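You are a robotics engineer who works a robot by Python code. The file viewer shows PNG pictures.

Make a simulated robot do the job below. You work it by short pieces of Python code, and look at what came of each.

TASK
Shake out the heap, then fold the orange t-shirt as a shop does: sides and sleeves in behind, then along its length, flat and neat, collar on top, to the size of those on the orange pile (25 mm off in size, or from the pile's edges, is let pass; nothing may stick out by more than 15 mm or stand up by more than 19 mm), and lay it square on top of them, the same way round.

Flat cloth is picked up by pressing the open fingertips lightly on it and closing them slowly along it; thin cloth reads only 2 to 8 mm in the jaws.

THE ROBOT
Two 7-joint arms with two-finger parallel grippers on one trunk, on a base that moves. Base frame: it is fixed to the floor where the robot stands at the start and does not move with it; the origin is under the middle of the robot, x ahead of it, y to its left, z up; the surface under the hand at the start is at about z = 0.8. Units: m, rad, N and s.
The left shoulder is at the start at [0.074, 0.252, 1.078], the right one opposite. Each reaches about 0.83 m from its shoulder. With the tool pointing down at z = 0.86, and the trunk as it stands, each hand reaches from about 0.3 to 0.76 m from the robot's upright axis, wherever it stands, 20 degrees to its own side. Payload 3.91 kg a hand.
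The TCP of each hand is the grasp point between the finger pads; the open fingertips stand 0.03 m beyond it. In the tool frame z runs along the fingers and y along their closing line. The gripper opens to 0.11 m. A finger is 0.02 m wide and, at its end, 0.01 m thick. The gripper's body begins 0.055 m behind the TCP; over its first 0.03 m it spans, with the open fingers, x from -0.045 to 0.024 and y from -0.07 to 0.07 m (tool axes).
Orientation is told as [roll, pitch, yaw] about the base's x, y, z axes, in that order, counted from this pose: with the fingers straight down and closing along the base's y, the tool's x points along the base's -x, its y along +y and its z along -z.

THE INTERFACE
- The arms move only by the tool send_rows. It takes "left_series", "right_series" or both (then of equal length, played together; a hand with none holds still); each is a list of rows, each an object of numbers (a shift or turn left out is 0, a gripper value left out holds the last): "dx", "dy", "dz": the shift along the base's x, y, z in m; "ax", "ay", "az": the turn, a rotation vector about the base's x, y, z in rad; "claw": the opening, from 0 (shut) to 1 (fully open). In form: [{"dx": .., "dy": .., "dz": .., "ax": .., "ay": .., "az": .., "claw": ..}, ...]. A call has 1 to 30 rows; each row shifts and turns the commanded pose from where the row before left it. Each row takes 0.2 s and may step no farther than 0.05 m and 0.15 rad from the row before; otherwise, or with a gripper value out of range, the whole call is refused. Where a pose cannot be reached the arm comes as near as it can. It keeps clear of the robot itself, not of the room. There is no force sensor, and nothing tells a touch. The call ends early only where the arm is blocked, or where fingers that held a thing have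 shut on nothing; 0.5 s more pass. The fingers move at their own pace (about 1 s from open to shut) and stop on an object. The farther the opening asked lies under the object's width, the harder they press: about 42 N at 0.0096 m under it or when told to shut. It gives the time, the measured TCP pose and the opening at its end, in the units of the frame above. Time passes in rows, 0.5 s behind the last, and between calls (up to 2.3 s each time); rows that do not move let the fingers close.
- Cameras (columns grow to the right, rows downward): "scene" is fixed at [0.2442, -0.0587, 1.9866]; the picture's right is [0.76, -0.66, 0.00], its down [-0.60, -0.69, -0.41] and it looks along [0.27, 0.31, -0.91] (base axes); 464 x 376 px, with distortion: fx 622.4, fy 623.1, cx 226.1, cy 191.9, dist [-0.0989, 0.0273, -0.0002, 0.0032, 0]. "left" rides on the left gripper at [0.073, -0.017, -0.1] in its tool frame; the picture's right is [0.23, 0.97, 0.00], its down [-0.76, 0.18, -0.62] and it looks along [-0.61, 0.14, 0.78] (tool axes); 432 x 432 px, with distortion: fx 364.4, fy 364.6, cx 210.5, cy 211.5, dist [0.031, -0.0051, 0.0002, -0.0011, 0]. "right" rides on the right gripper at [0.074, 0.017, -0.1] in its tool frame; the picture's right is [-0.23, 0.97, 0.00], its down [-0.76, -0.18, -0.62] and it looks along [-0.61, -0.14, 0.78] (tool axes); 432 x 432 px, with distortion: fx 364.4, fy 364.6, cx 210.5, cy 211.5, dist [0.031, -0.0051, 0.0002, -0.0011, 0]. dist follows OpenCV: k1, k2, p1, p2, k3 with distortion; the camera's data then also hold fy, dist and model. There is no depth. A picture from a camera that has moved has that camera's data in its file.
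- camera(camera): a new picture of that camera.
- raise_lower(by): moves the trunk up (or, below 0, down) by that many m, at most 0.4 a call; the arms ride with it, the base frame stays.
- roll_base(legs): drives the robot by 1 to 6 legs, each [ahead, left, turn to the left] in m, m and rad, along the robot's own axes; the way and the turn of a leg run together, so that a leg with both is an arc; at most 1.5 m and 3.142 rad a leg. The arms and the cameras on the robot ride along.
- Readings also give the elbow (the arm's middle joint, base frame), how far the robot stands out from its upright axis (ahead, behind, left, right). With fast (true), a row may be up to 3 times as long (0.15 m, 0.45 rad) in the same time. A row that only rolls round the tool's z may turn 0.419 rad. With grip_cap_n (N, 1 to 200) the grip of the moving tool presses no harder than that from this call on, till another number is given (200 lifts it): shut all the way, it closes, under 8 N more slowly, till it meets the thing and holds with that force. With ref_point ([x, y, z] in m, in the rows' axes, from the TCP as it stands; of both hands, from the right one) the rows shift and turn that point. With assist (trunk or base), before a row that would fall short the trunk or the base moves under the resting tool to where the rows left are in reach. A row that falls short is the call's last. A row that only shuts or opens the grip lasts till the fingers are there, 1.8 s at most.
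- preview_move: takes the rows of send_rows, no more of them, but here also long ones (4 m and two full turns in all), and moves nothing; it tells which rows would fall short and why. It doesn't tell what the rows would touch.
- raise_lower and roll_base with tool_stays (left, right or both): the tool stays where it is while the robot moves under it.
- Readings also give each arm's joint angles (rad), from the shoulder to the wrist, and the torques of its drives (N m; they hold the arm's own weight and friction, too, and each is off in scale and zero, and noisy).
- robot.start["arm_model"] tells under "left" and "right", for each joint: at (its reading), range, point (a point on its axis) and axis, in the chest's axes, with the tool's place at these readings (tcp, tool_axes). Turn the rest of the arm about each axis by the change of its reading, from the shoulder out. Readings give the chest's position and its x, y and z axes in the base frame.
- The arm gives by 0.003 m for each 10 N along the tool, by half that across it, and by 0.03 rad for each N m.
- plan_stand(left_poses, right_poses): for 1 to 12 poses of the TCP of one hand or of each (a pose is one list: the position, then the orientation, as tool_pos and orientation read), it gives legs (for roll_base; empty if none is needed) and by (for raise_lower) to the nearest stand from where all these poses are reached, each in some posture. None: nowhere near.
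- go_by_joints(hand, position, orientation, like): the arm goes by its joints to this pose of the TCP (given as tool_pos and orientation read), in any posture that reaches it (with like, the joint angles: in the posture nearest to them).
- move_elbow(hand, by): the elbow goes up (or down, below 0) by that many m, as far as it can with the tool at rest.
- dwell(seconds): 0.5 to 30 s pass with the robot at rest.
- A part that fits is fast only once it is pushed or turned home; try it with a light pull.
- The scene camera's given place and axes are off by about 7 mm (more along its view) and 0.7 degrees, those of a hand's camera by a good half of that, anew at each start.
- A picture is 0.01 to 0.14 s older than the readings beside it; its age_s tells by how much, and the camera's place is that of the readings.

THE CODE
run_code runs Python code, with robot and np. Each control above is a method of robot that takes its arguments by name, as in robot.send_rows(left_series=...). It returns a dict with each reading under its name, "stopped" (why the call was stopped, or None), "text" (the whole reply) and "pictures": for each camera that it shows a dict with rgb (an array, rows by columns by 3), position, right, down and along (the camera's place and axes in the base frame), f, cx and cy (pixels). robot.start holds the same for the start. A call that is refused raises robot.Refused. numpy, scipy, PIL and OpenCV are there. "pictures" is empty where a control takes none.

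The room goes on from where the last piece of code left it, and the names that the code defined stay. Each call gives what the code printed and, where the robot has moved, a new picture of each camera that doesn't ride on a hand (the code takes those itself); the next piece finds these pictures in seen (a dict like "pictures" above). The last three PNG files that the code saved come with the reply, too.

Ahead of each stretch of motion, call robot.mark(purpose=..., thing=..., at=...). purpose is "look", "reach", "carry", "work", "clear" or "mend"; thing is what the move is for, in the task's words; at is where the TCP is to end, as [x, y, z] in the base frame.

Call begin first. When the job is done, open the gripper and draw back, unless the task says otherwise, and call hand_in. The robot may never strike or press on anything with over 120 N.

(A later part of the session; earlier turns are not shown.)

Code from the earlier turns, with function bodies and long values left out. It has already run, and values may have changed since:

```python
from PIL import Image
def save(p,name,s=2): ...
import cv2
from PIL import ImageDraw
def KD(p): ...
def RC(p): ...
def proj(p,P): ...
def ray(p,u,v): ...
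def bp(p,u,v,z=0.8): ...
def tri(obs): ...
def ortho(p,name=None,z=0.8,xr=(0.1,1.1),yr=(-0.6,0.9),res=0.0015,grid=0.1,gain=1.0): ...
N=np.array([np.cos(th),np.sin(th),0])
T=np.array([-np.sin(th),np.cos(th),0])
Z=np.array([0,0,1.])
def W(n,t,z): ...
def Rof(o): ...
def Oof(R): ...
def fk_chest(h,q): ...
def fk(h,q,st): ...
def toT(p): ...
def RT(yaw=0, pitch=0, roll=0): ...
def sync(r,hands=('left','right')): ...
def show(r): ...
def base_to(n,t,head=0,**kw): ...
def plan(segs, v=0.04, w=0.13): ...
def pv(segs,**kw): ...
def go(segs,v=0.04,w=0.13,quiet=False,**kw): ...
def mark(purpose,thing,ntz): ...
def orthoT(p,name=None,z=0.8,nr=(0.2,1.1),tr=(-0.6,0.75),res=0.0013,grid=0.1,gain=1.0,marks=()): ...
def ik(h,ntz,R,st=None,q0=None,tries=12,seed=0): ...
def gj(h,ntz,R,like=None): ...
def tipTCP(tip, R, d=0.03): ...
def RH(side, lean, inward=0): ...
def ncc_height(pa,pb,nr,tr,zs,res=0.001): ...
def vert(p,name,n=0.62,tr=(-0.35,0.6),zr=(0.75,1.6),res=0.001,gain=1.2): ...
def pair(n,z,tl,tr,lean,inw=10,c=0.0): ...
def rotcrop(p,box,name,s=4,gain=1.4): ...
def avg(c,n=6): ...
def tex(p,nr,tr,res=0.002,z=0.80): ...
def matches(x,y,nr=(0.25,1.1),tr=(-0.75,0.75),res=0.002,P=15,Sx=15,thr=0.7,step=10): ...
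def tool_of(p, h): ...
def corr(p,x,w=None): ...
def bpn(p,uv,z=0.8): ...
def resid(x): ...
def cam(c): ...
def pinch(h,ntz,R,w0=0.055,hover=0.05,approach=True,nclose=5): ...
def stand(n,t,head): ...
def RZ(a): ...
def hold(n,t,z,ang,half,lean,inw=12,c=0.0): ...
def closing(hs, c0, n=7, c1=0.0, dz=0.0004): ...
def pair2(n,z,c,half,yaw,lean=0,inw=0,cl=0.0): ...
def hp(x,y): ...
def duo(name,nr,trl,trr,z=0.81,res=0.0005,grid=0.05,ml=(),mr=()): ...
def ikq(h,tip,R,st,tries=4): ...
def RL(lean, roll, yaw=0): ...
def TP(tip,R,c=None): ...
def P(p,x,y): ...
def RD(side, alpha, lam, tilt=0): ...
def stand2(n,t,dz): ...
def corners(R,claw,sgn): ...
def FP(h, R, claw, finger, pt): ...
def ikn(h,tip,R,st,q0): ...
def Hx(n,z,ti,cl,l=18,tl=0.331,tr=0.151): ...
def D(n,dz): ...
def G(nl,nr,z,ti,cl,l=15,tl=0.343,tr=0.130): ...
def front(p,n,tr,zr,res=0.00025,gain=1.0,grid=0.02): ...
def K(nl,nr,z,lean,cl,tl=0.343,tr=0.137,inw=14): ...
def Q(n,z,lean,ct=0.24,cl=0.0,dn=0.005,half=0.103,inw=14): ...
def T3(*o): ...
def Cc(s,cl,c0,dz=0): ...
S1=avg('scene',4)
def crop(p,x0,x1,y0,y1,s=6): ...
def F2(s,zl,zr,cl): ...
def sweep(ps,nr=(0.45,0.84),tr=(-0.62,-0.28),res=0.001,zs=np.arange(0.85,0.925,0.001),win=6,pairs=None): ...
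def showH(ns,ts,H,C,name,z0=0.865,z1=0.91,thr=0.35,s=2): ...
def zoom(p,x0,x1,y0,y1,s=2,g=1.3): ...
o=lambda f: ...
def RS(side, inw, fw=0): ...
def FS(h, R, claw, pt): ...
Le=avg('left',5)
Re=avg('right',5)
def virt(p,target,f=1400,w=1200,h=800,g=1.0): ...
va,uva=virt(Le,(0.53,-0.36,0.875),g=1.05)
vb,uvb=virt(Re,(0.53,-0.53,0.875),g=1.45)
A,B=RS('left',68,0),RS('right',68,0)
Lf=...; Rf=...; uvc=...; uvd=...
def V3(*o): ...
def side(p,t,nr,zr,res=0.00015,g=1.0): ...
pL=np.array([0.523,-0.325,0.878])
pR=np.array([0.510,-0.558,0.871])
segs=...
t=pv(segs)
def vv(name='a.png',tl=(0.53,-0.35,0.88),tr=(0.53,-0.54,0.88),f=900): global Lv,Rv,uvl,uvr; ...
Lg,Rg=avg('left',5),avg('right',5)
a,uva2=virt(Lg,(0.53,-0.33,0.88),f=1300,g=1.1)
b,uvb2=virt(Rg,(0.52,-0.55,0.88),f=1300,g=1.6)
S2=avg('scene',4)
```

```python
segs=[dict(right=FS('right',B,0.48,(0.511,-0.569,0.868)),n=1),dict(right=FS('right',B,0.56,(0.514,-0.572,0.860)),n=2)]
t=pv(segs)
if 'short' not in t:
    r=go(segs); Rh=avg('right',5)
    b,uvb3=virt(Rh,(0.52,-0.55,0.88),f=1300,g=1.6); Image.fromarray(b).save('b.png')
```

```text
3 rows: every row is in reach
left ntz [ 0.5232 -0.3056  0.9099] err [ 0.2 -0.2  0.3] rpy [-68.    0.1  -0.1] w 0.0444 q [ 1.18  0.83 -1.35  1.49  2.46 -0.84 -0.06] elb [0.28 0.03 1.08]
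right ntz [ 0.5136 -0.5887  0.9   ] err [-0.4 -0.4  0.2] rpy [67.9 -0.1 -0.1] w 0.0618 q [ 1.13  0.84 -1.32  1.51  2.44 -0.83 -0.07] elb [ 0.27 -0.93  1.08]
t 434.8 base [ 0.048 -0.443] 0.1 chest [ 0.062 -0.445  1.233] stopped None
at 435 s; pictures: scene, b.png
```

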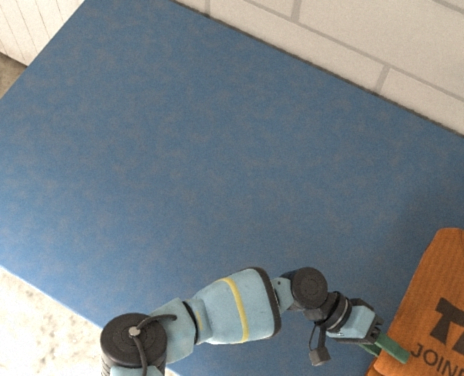

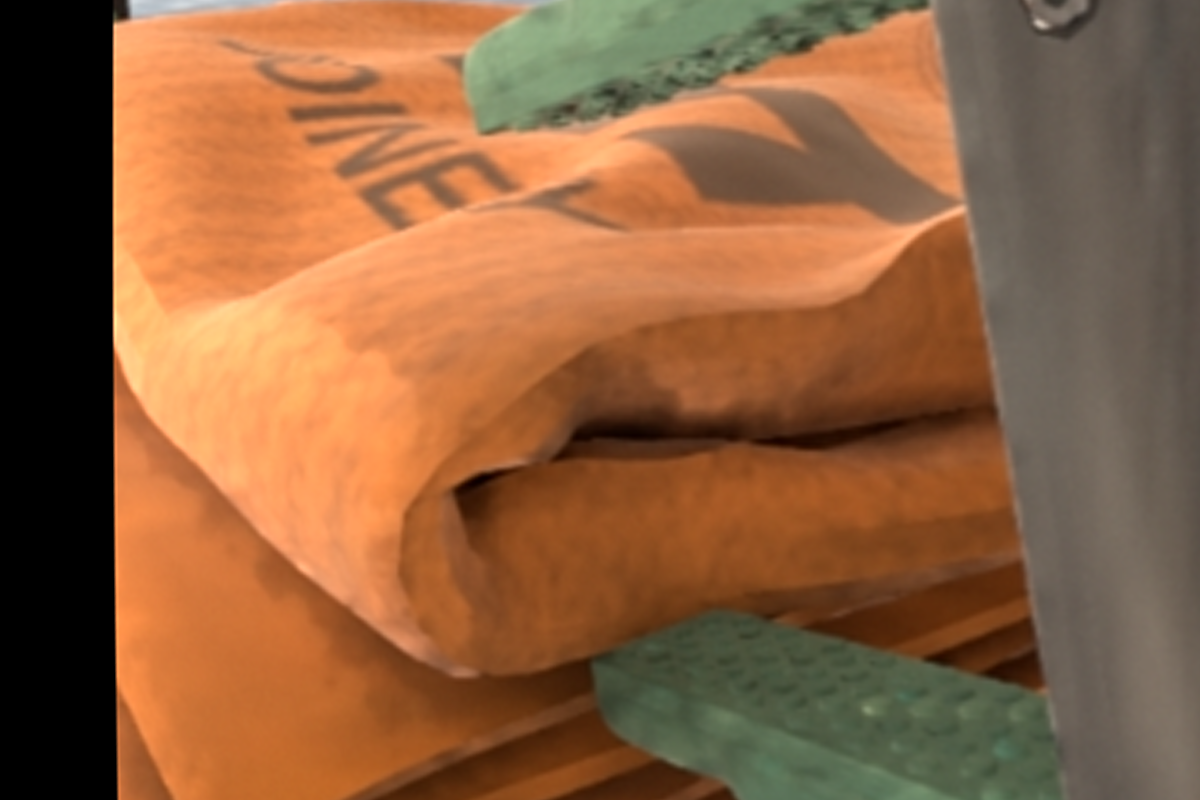

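```python
def VB(p,uv,x,y,z): return toT(bp(p,float(uv[y,x,0]),float(uv[y,x,1]),z)).round(4)
for z in(0.85,0.856,0.862):
    print(z,'g',VB(Rg,uvb2,450,640,z),'h',VB(Rh,uvb3,470,678,z),'h edge',VB(Rh,uvb3,590,660,z),VB(Rh,uvb3,800,612,z),VB(Rh,uvb3,1000,560,z))
print('Y top r',V3((Rg,uvb2,570,203),(Rh,uvb3,622,230)),V3((Re,uvb,678,268),(Rh,uvb3,622,230)))
print('pile edge',VB(Rh,uvb3,480,745,0.85))
Image.fromarray(np.vstack([np.hstack([side(p,-0.565,(0.46,0.58),(0.84,0.92),g=1.6) for p in(Rg,Rh)])])).save('a.png')
```

```text
0.85 g [ 0.4976 -0.5472  0.85  ] h [ 0.4953 -0.5577  0.85  ] h edge [ 0.5103 -0.5628  0.85  ] [ 0.5404 -0.5694  0.85  ] [ 0.5737 -0.5752  0.85  ]
0.856 g [ 0.4941 -0.5538  0.856 ] h [ 0.492  -0.5646  0.856 ] h edge [ 0.5061 -0.5694  0.856 ] [ 0.5345 -0.5757  0.856 ] [ 0.566  -0.5812  0.856 ]
0.862 g [ 0.4906 -0.5605  0.862 ] h [ 0.4887 -0.5715  0.862 ] h edge [ 0.502  -0.5761  0.862 ] [ 0.5287 -0.5819  0.862 ] [ 0.5582 -0.5871  0.862 ]
Y top r (array([ 0.65  , -0.3578,  0.8238]), np.float64(0.8)) (array([ 0.5611, -0.4994,  0.8808]), np.float64(5.6))
pile edge [ 0.4905 -0.5696  0.85  ]
at 435 s; pictures: a.png
```

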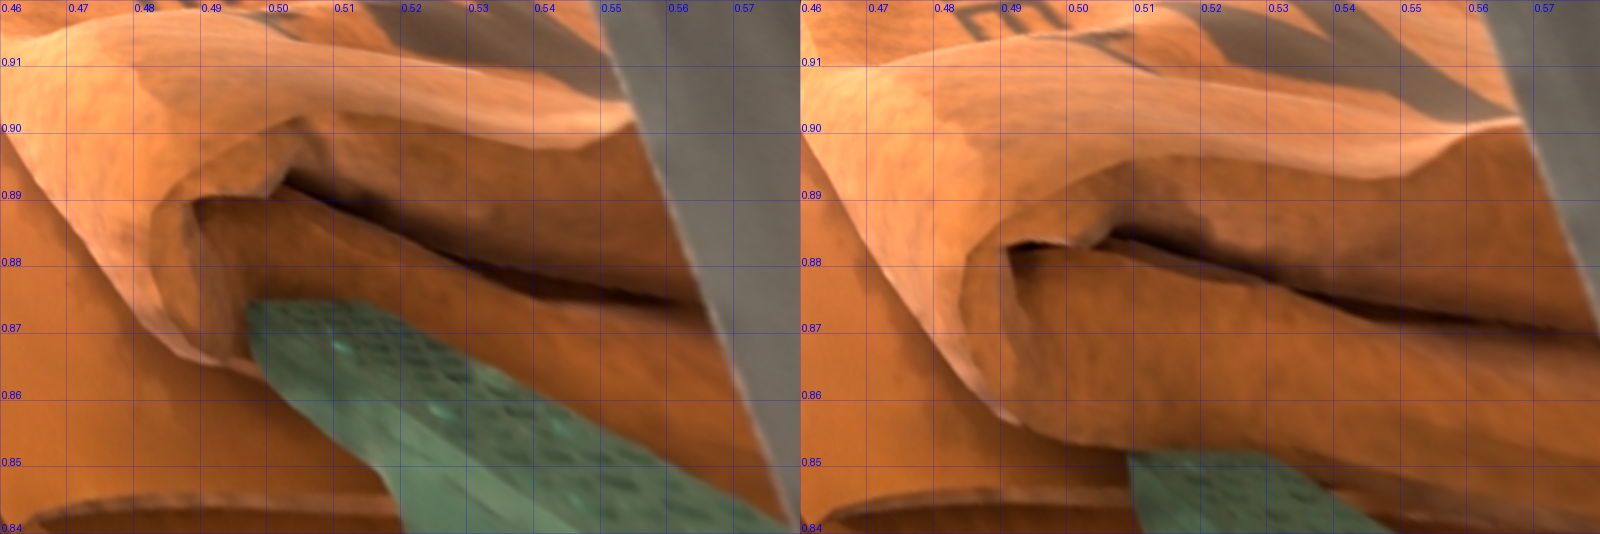

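```python
B=RS('right',53,0)
pR=np.array([0.514,-0.562,0.878])
segs=[dict(right=FS('right',B,0.45,(0.514,-0.573,0.879)),n=3),
      dict(left=FS('left',A,0.27,pL),right=FS('right',B,0.33,pR+[0,-0.003,0]),n=2),
      dict(left=FS('left',A,0.14,pL),right=FS('right',B,0.17,pR),n=2),
      dict(left=FS('left',A,0.0,pL+[0,-0.001,0.002]),right=FS('right',B,0.0,pR+[0,0.001,0.002]),n=2),
      dict(left=(None,None,0.0),right=(None,None,0.0),n=2)]
t=pv(segs)
if 'short' not in t:
    r=go(segs); vv()
```

```text
11 rows: every row is in reach
left ntz [ 0.5237 -0.2979  0.8918] err [0.7 0.3 0.6] rpy [-68.1   0.1  -0.1] w 0.004 q [ 1.13  0.81 -1.33  1.43  2.48 -0.87 -0.12] elb [0.28 0.03 1.07]
right ntz [ 0.5136 -0.5848  0.8983] err [-0.4  0.1  0.2] rpy [53.1 -0.2 -0. ] w 0.0042 q [ 1.34  0.85 -1.53  1.62  2.17 -0.74  0.26] elb [ 0.29 -0.93  1.12]
t 437.2 base [ 0.048 -0.443] 0.1 chest [ 0.061 -0.445  1.234] stopped None
at 437 s; pictures: scene, a.png
```

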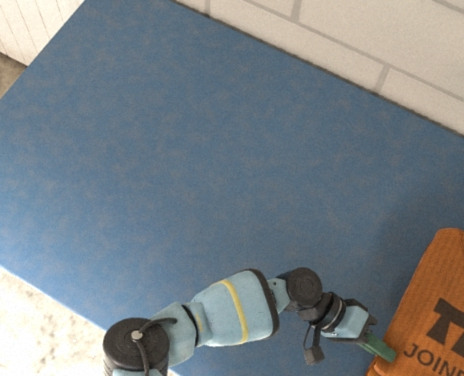

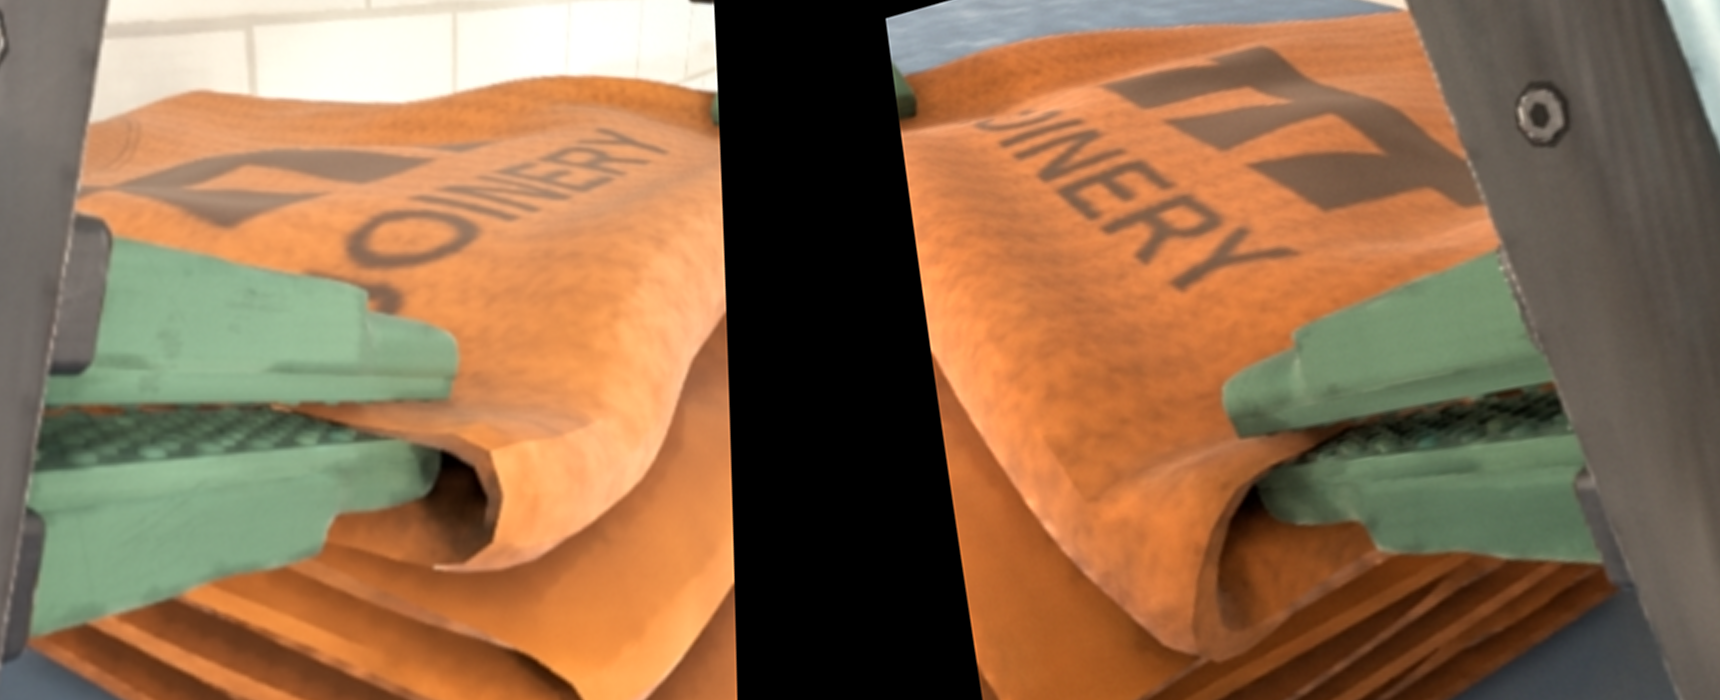

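```python
B=RS('right',62,0)
segs=[dict(left=FS('left',A,0.0,(0.523,-0.326,0.897)),right=FS('right',B,0.0,(0.513,-0.568,0.897)),n=2),
      dict(left=FS('left',A,0.0,(0.522,-0.325,0.905)),right=FS('right',B,0.0,(0.512,-0.575,0.903)),n=2)]
t=pv(segs)
if 'short' not in t:
    r=go(segs); vv()
```

```text
4 rows: every row is in reach
left ntz [ 0.5224 -0.2975  0.9158] err [ 0.4 -0.3 -0.4] rpy [-68.    0.1  -0.1] w 0.004 q [ 1.17  0.84 -1.32  1.5   2.46 -0.86 -0.05] elb [0.28 0.04 1.09]
right ntz [ 0.5119 -0.6016  0.9168] err [-0.1 -0.1 -0.3] rpy [61.8 -0.2 -0.1] w 0.0042 q [ 1.23  0.9  -1.39  1.6   2.35 -0.81  0.07] elb [ 0.27 -0.94  1.1 ]
t 441.1 base [ 0.048 -0.443] 0.1 chest [ 0.061 -0.445  1.234] stopped None
at 441 s; pictures: scene, a.png
```

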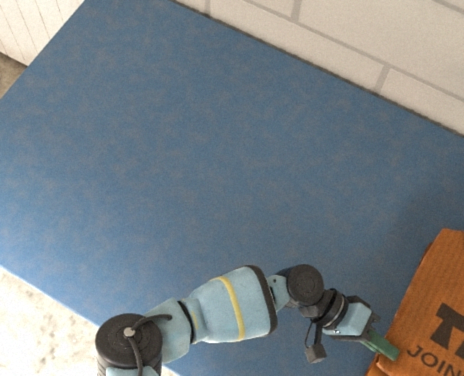

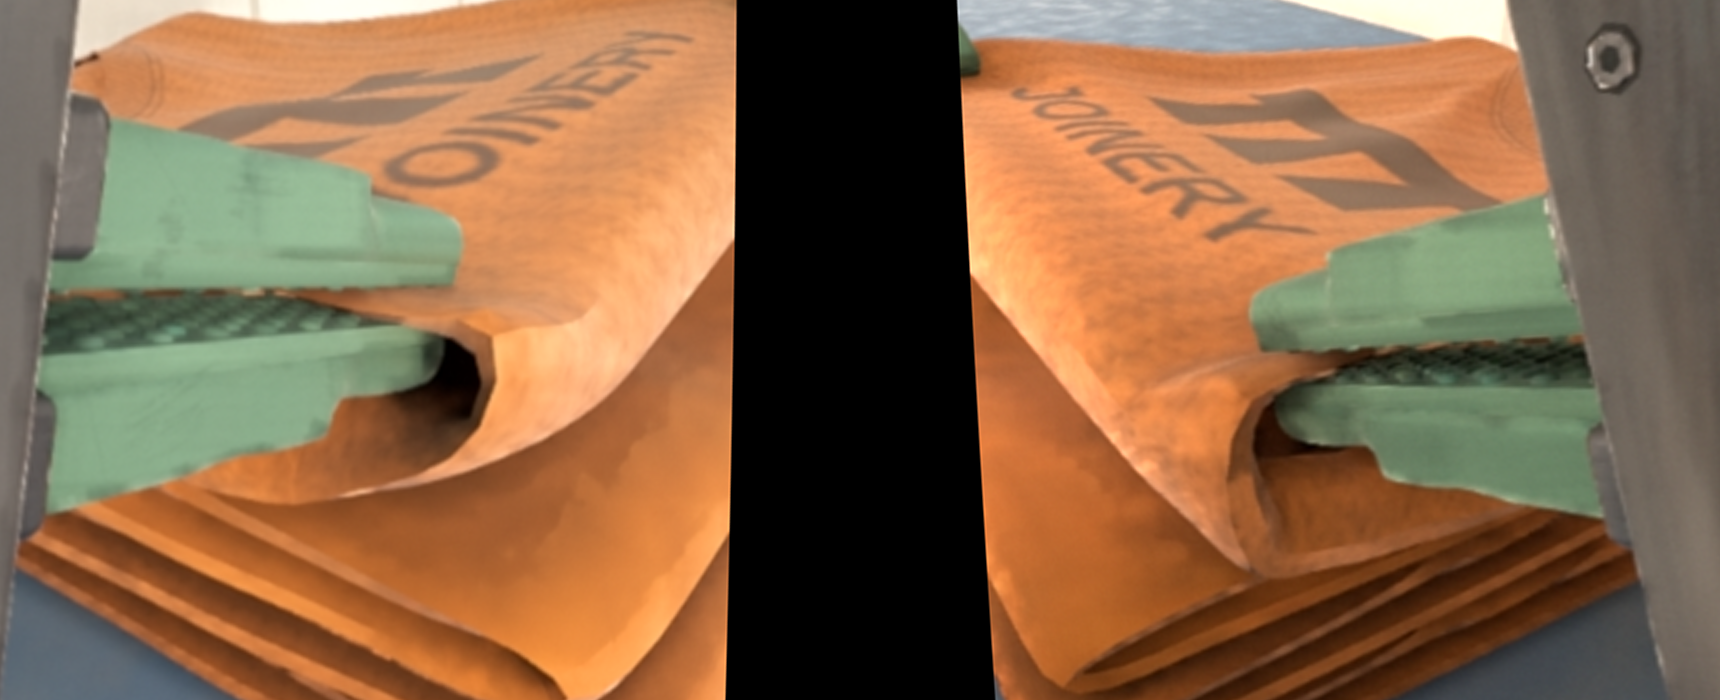

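```python
Li,Ri=avg('left',5),avg('right',5)
a,uva4=virt(Li,(0.58,-0.40,0.89),f=1100,g=1.1,w=1400,h=760); b,uvb4=virt(Ri,(0.58,-0.50,0.89),f=1100,g=1.6,w=1400,h=860)
Image.fromarray(a).save('a.png'); Image.fromarray(b).save('b.png')
S2=avg('scene',4)
orthoT(S2,'c.png',z=0.885,nr=(0.45,0.85),tr=(-0.50,-0.25),res=0.0005,grid=0.05,gain=1.2)
```

```text
at 441 s; pictures: a.png, b.png, c.png
```

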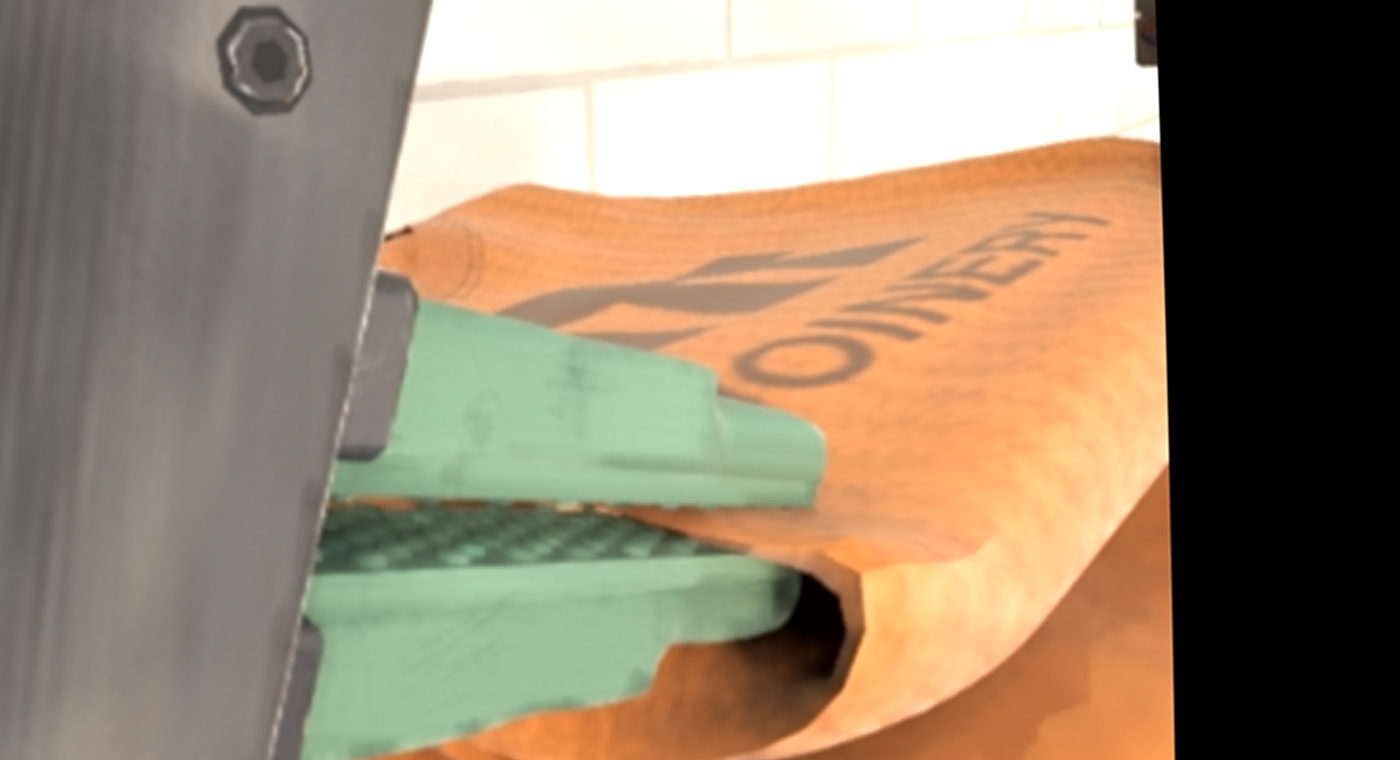

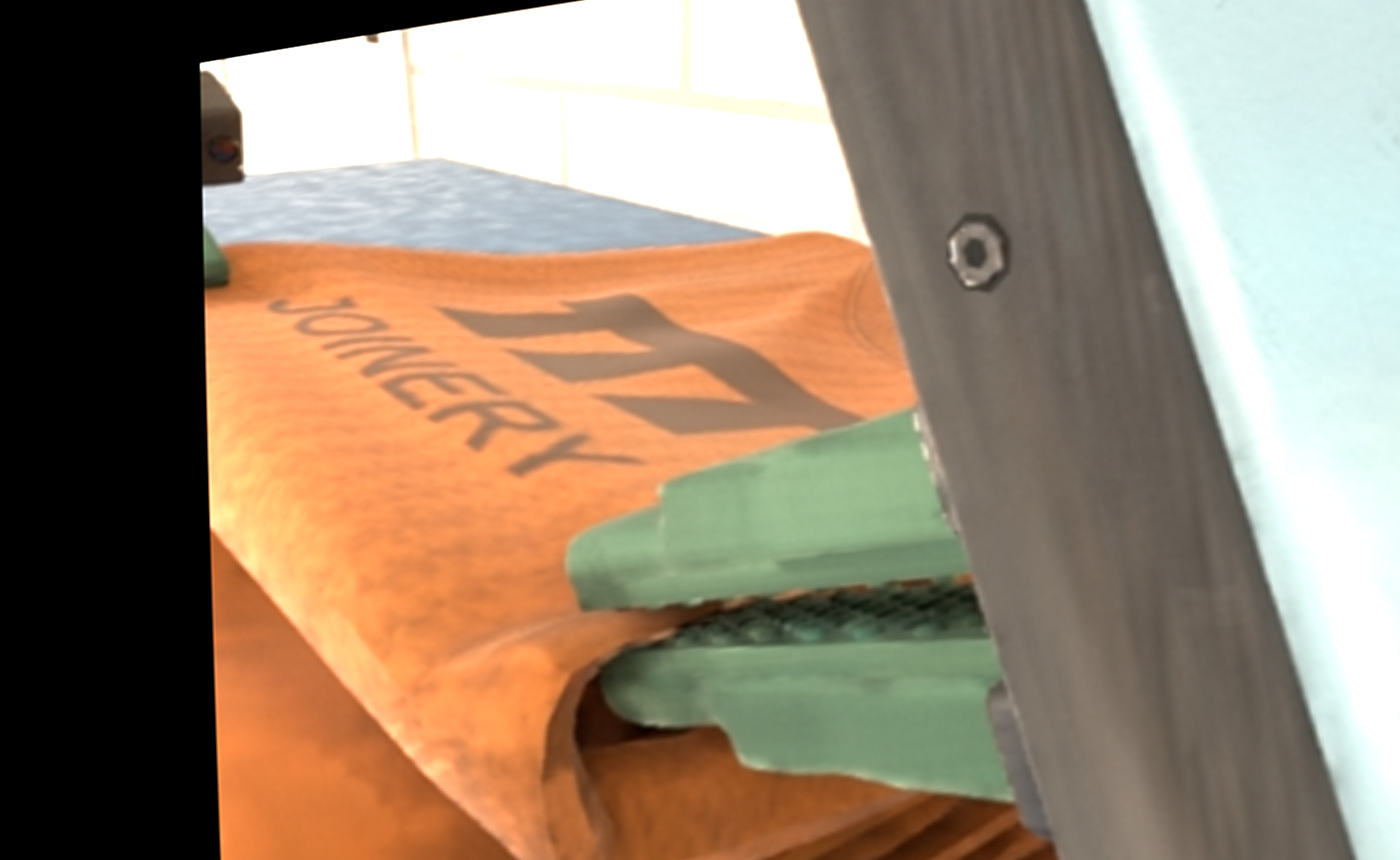

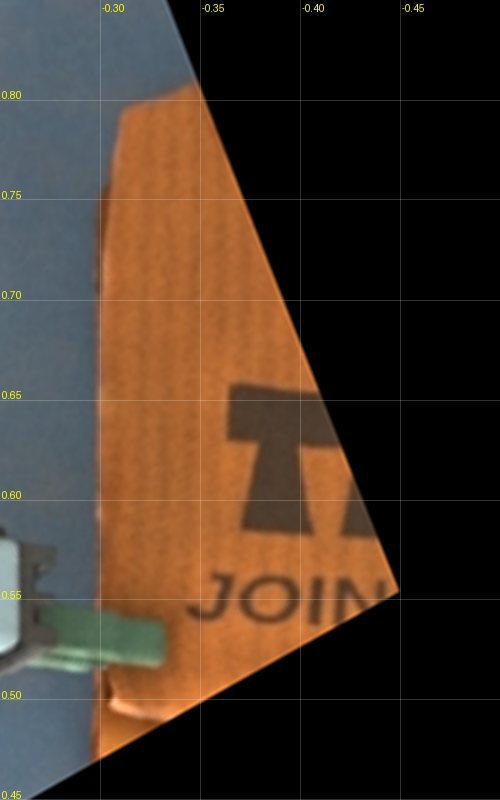

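```python
B=RS('right',66,0)
segs=[dict(left=FS('left',A,0.0,(0.524,-0.326,0.915)),right=FS('right',B,0.0,(0.513,-0.580,0.928)),n=3)]
t=pv(segs)
if 'short' not in t:
    r=go(segs); vv(f=750)
```

```text
3 rows: every row is in reach
left ntz [ 0.5242 -0.2987  0.9262] err [ 0.2 -0.5 -0. ] rpy [-68.    0.1  -0.2] w 0.004 q [ 1.18  0.85 -1.32  1.52  2.45 -0.86 -0.03] elb [0.28 0.04 1.09]
right ntz [ 0.5129 -0.6066  0.9399] err [-0.1  0.8 -0.3] rpy [65.9  0.1 -0.1] w 0.0042 q [ 1.2   0.92 -1.33  1.61  2.42 -0.85  0.04] elb [ 0.27 -0.95  1.1 ]
t 442.1 base [ 0.048 -0.443] 0.1 chest [ 0.061 -0.445  1.234] stopped None
at 442 s; pictures: scene, a.png
```

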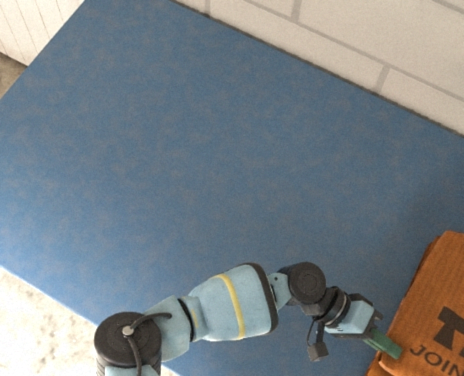

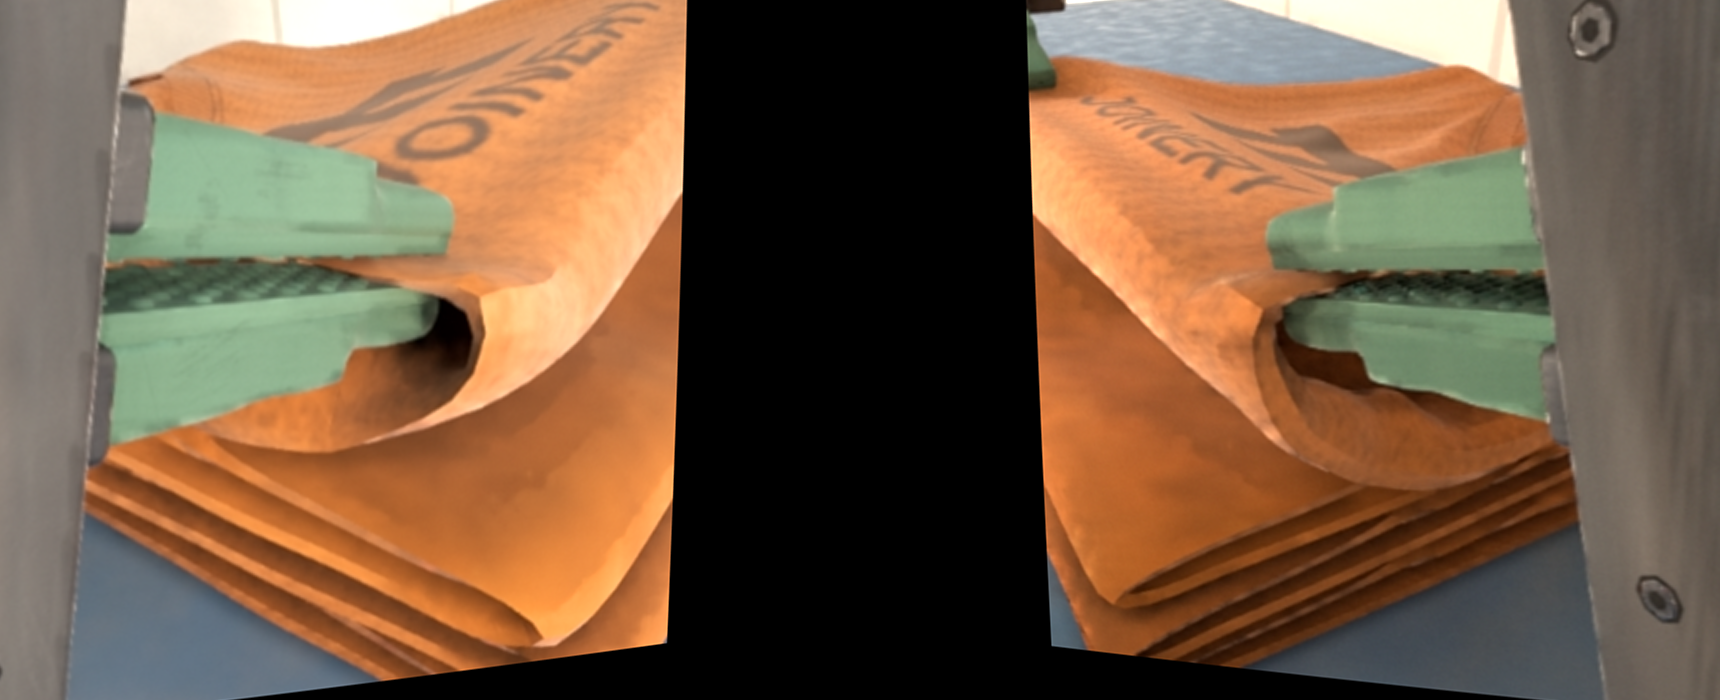

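```python
B=RS('right',68,0)
pL=np.array([0.516,-0.327,0.880]); pR=np.array([0.504,-0.579,0.876])
segs=[dict(left=FS('left',A,0.0,(0.519,-0.326,0.897)),right=FS('right',B,0.0,(0.507,-0.580,0.90)),n=2),
      dict(left=FS('left',A,0.0,pL),right=FS('right',B,0.0,pR),n=2)]
t=pv(segs)
if 'short' not in t:
    r=go(segs); vv(f=750)
    S3_=avg('scene',4)
    ims=[]
    for p in(S2,S3_):
        orthoT(p,'_a.jpg',z=0.885,nr=(0.45,0.85),tr=(-0.50,-0.25),res=0.0005,grid=0.05,gain=1.2); ims.append(o('_a.jpg'))
    Image.fromarray(np.hstack(ims)).save('c.png')
```

```text
4 rows: every row is in reach
left ntz [ 0.5169 -0.2997  0.8918] err [ 0.9 -0.5  0.6] rpy [-68.1   0.1  -0. ] w 0.004 q [ 1.13  0.82 -1.34  1.47  2.47 -0.85 -0.11] elb [0.27 0.03 1.07]
right ntz [ 0.5045 -0.6063  0.8869] err [ 0.5  0.5 -0.3] rpy [68.1 -0.2 -0. ] w 0.0042 q [ 1.09  0.87 -1.32  1.5   2.48 -0.85 -0.14] elb [ 0.26 -0.93  1.08]
t 443.4 base [ 0.048 -0.443] 0.1 chest [ 0.062 -0.445  1.234] stopped None
at 444 s; pictures: scene, a.png, c.png
```

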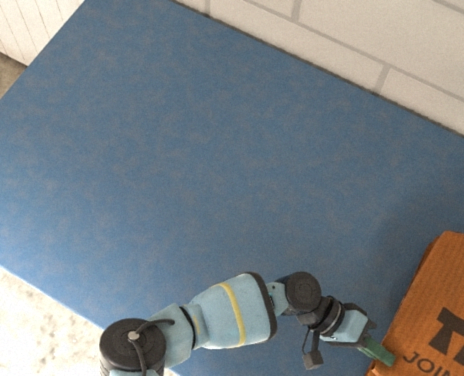

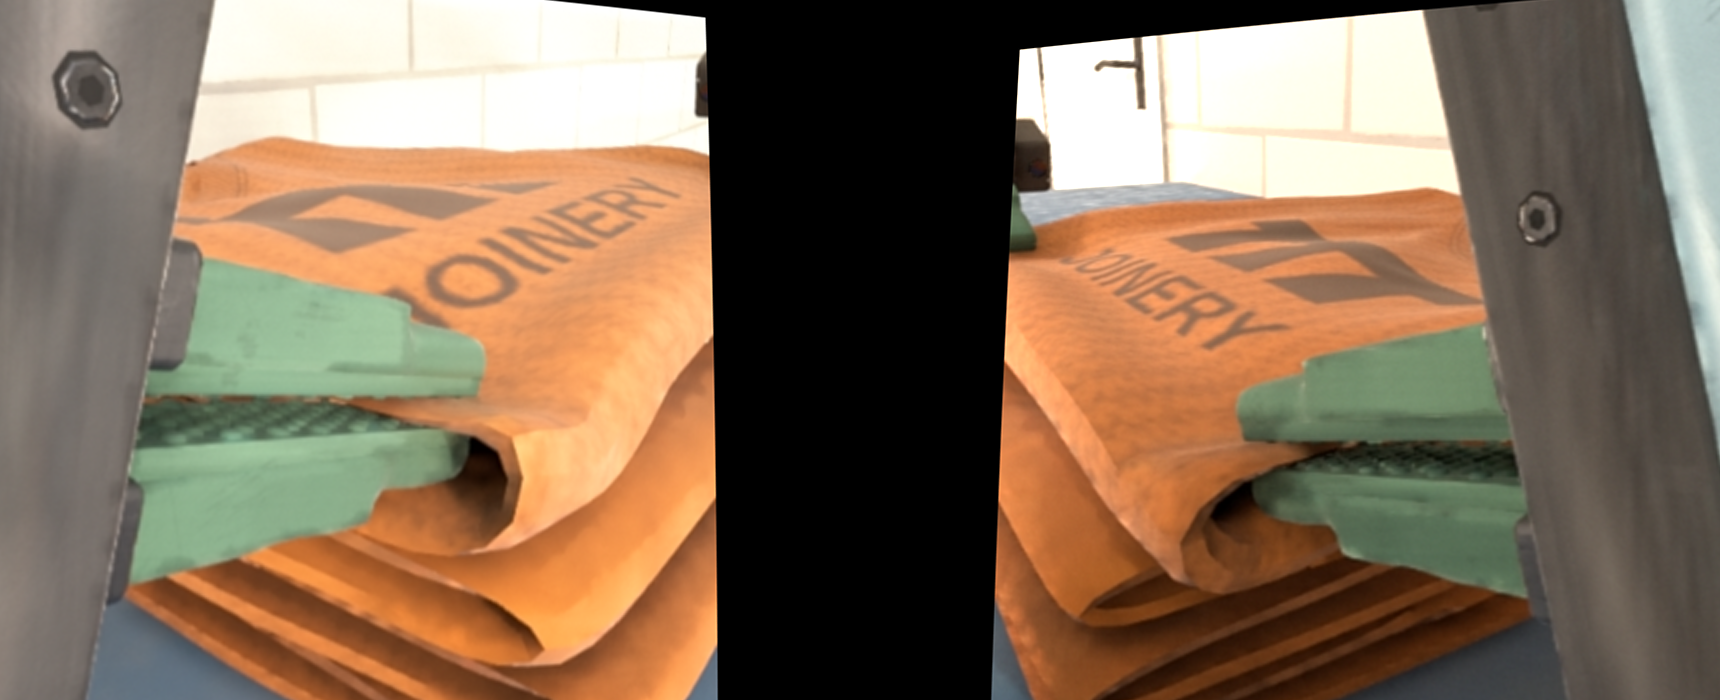

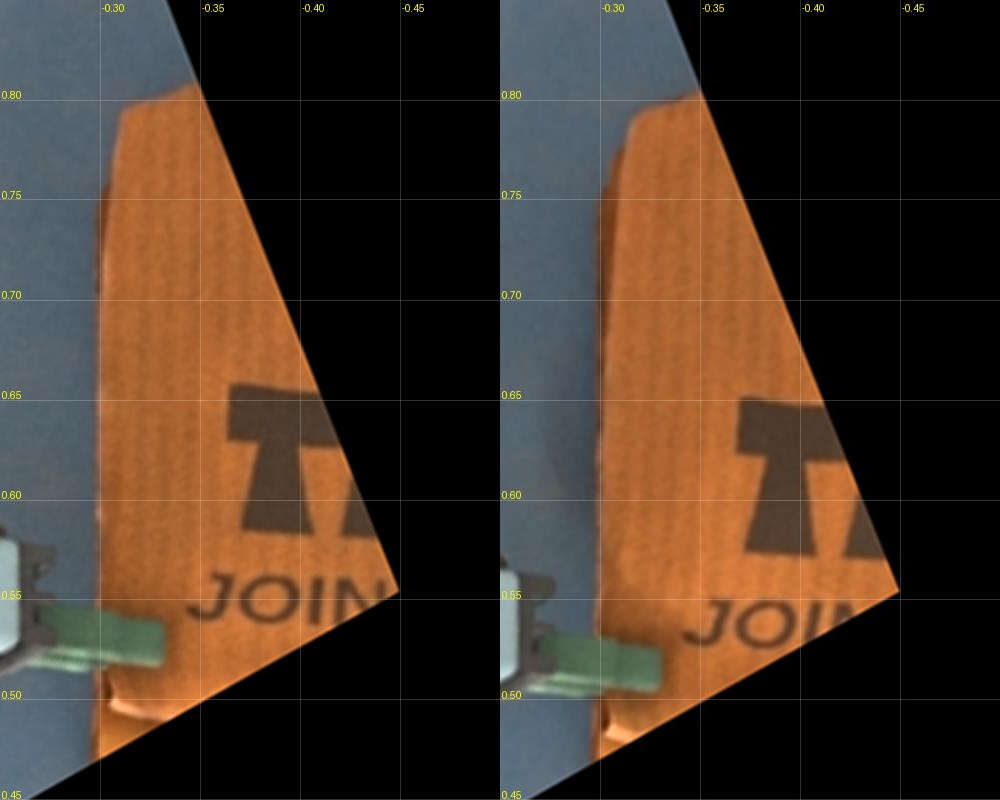

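```python
segs=[dict(left=FS('left',A,0.2,pL+[0,0,-0.002]),right=FS('right',B,0.2,pR+[0,0,-0.002]),n=2),
      dict(left=FS('left',A,0.2,(0.508,-0.329,0.875)),right=FS('right',B,0.2,(0.497,-0.575,0.871)),n=2),
      dict(left=FS('left',A,0.2,(0.497,-0.329,0.875)),right=FS('right',B,0.2,(0.486,-0.575,0.871)),n=3)]
t=pv(segs)
def sc(name='c.png',prev=None):
    global Sl
    new=avg('scene',4); ims=[]
    for p in(prev if prev is not None else Sl,new):
        orthoT(p,'_a.jpg',z=0.88,nr=(0.45,0.85),tr=(-0.47,-0.27),res=0.0005,grid=0.02,gain=1.2); ims.append(o('_a.jpg'))
    Image.fromarray(np.hstack(ims)).save(name); Sl=new
Sl=S3_
if 'short' not in t:
    r=go(segs); vv(f=750,tl=(0.52,-0.35,0.88),tr=(0.52,-0.54,0.88)); sc()
```

```text
7 rows: every row is in reach
left ntz [ 0.4991 -0.3055  0.8976] err [ 2.1 -0.2  1.2] rpy [-68.2  -0.1   0.1] w 0.0213 q [ 1.11  0.86 -1.34  1.56  2.45 -0.8  -0.08] elb [0.26 0.04 1.08]
right ntz [ 0.4859 -0.5988  0.8921] err [-0.1 -0.1 -0.3] rpy [68.  -0.3 -0.1] w 0.022 q [ 1.08  0.91 -1.32  1.6   2.45 -0.8  -0.11] elb [ 0.25 -0.94  1.08]
t 447.7 base [ 0.048 -0.443] 0.1 chest [ 0.062 -0.445  1.233] stopped None
at 448 s; pictures: scene, a.png, c.png
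```

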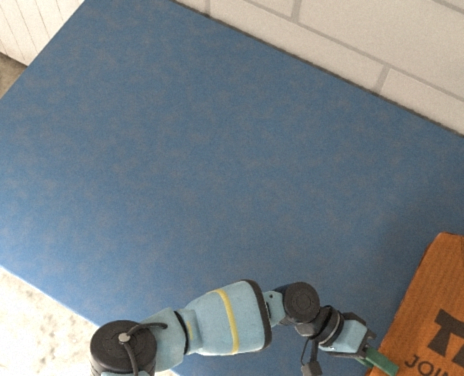

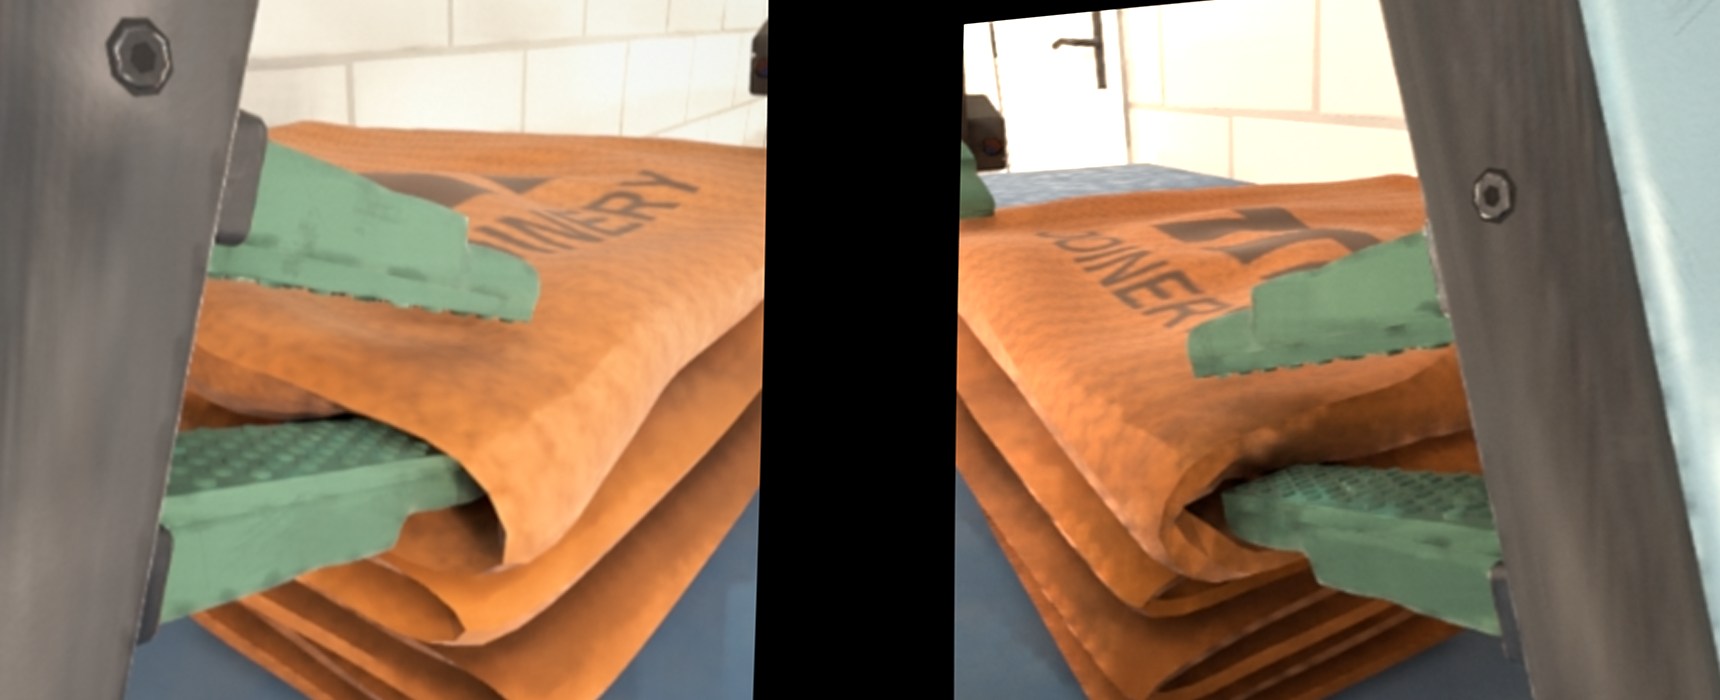

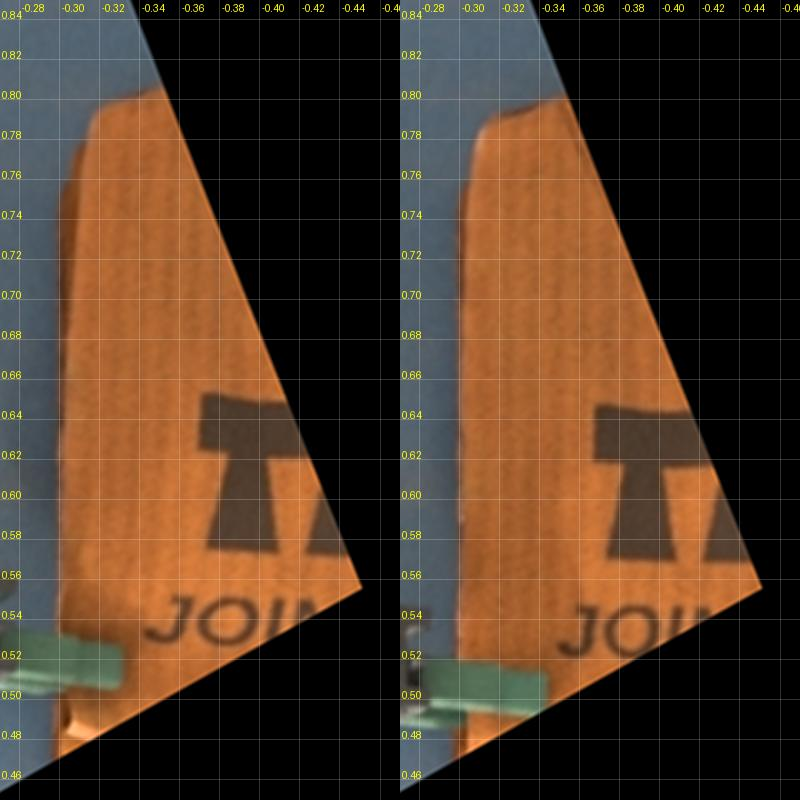

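```python
mark('clear','orange t-shirt, fold corners',(0.50,-0.255,0.905))
segs=[dict(left=FS('left',A,0.24,(0.500,-0.315,0.879)),right=FS('right',B,0.24,(0.489,-0.588,0.876)),n=2),
      dict(left=FS('left',A,0.4,(0.500,-0.275,0.874)),right=FS('right',B,0.4,(0.492,-0.62,0.872)),n=3)]
t=pv(segs)
if 'short' not in t:
    r=go(segs); Lj=avg('left',5); Rj=avg('right',5)
    va,uvj=virt(Lj,(0.55,-0.37,0.875),g=1.05,f=1200,w=1400); vb,uvk=virt(Rj,(0.55,-0.52,0.875),g=1.45,f=1200,w=1400)
    Image.fromarray(va).save('a.png'); Image.fromarray(vb).save('b.png')
    Image.fromarray(np.hstack([side(Lj,-0.308,(0.455,0.575),(0.84,0.915)),side(Rj,-0.58,(0.455,0.575),(0.84,0.915),g=1.5)])).save('c.png')
```

```text
5 rows: every row is in reach
left ntz [ 0.5008 -0.2552  0.9063] err [0.8 0.2 0.7] rpy [-68.1  -0.    0.1] w 0.0442 q [ 1.12  0.95 -1.32  1.54  2.52 -0.9  -0.14] elb [0.25 0.06 1.09]
right ntz [ 0.4922 -0.6398  0.9033] err [ 0.2 -0.2 -0.3] rpy [68.1 -0.2 -0.1] w 0.044 q [ 1.09  0.97 -1.31  1.56  2.52 -0.89 -0.16] elb [ 0.24 -0.96  1.09]
t 449.5 base [ 0.048 -0.443] 0.1 chest [ 0.062 -0.445  1.233] stopped None
at 450 s; pictures: scene, a.png, b.png, c.png
```

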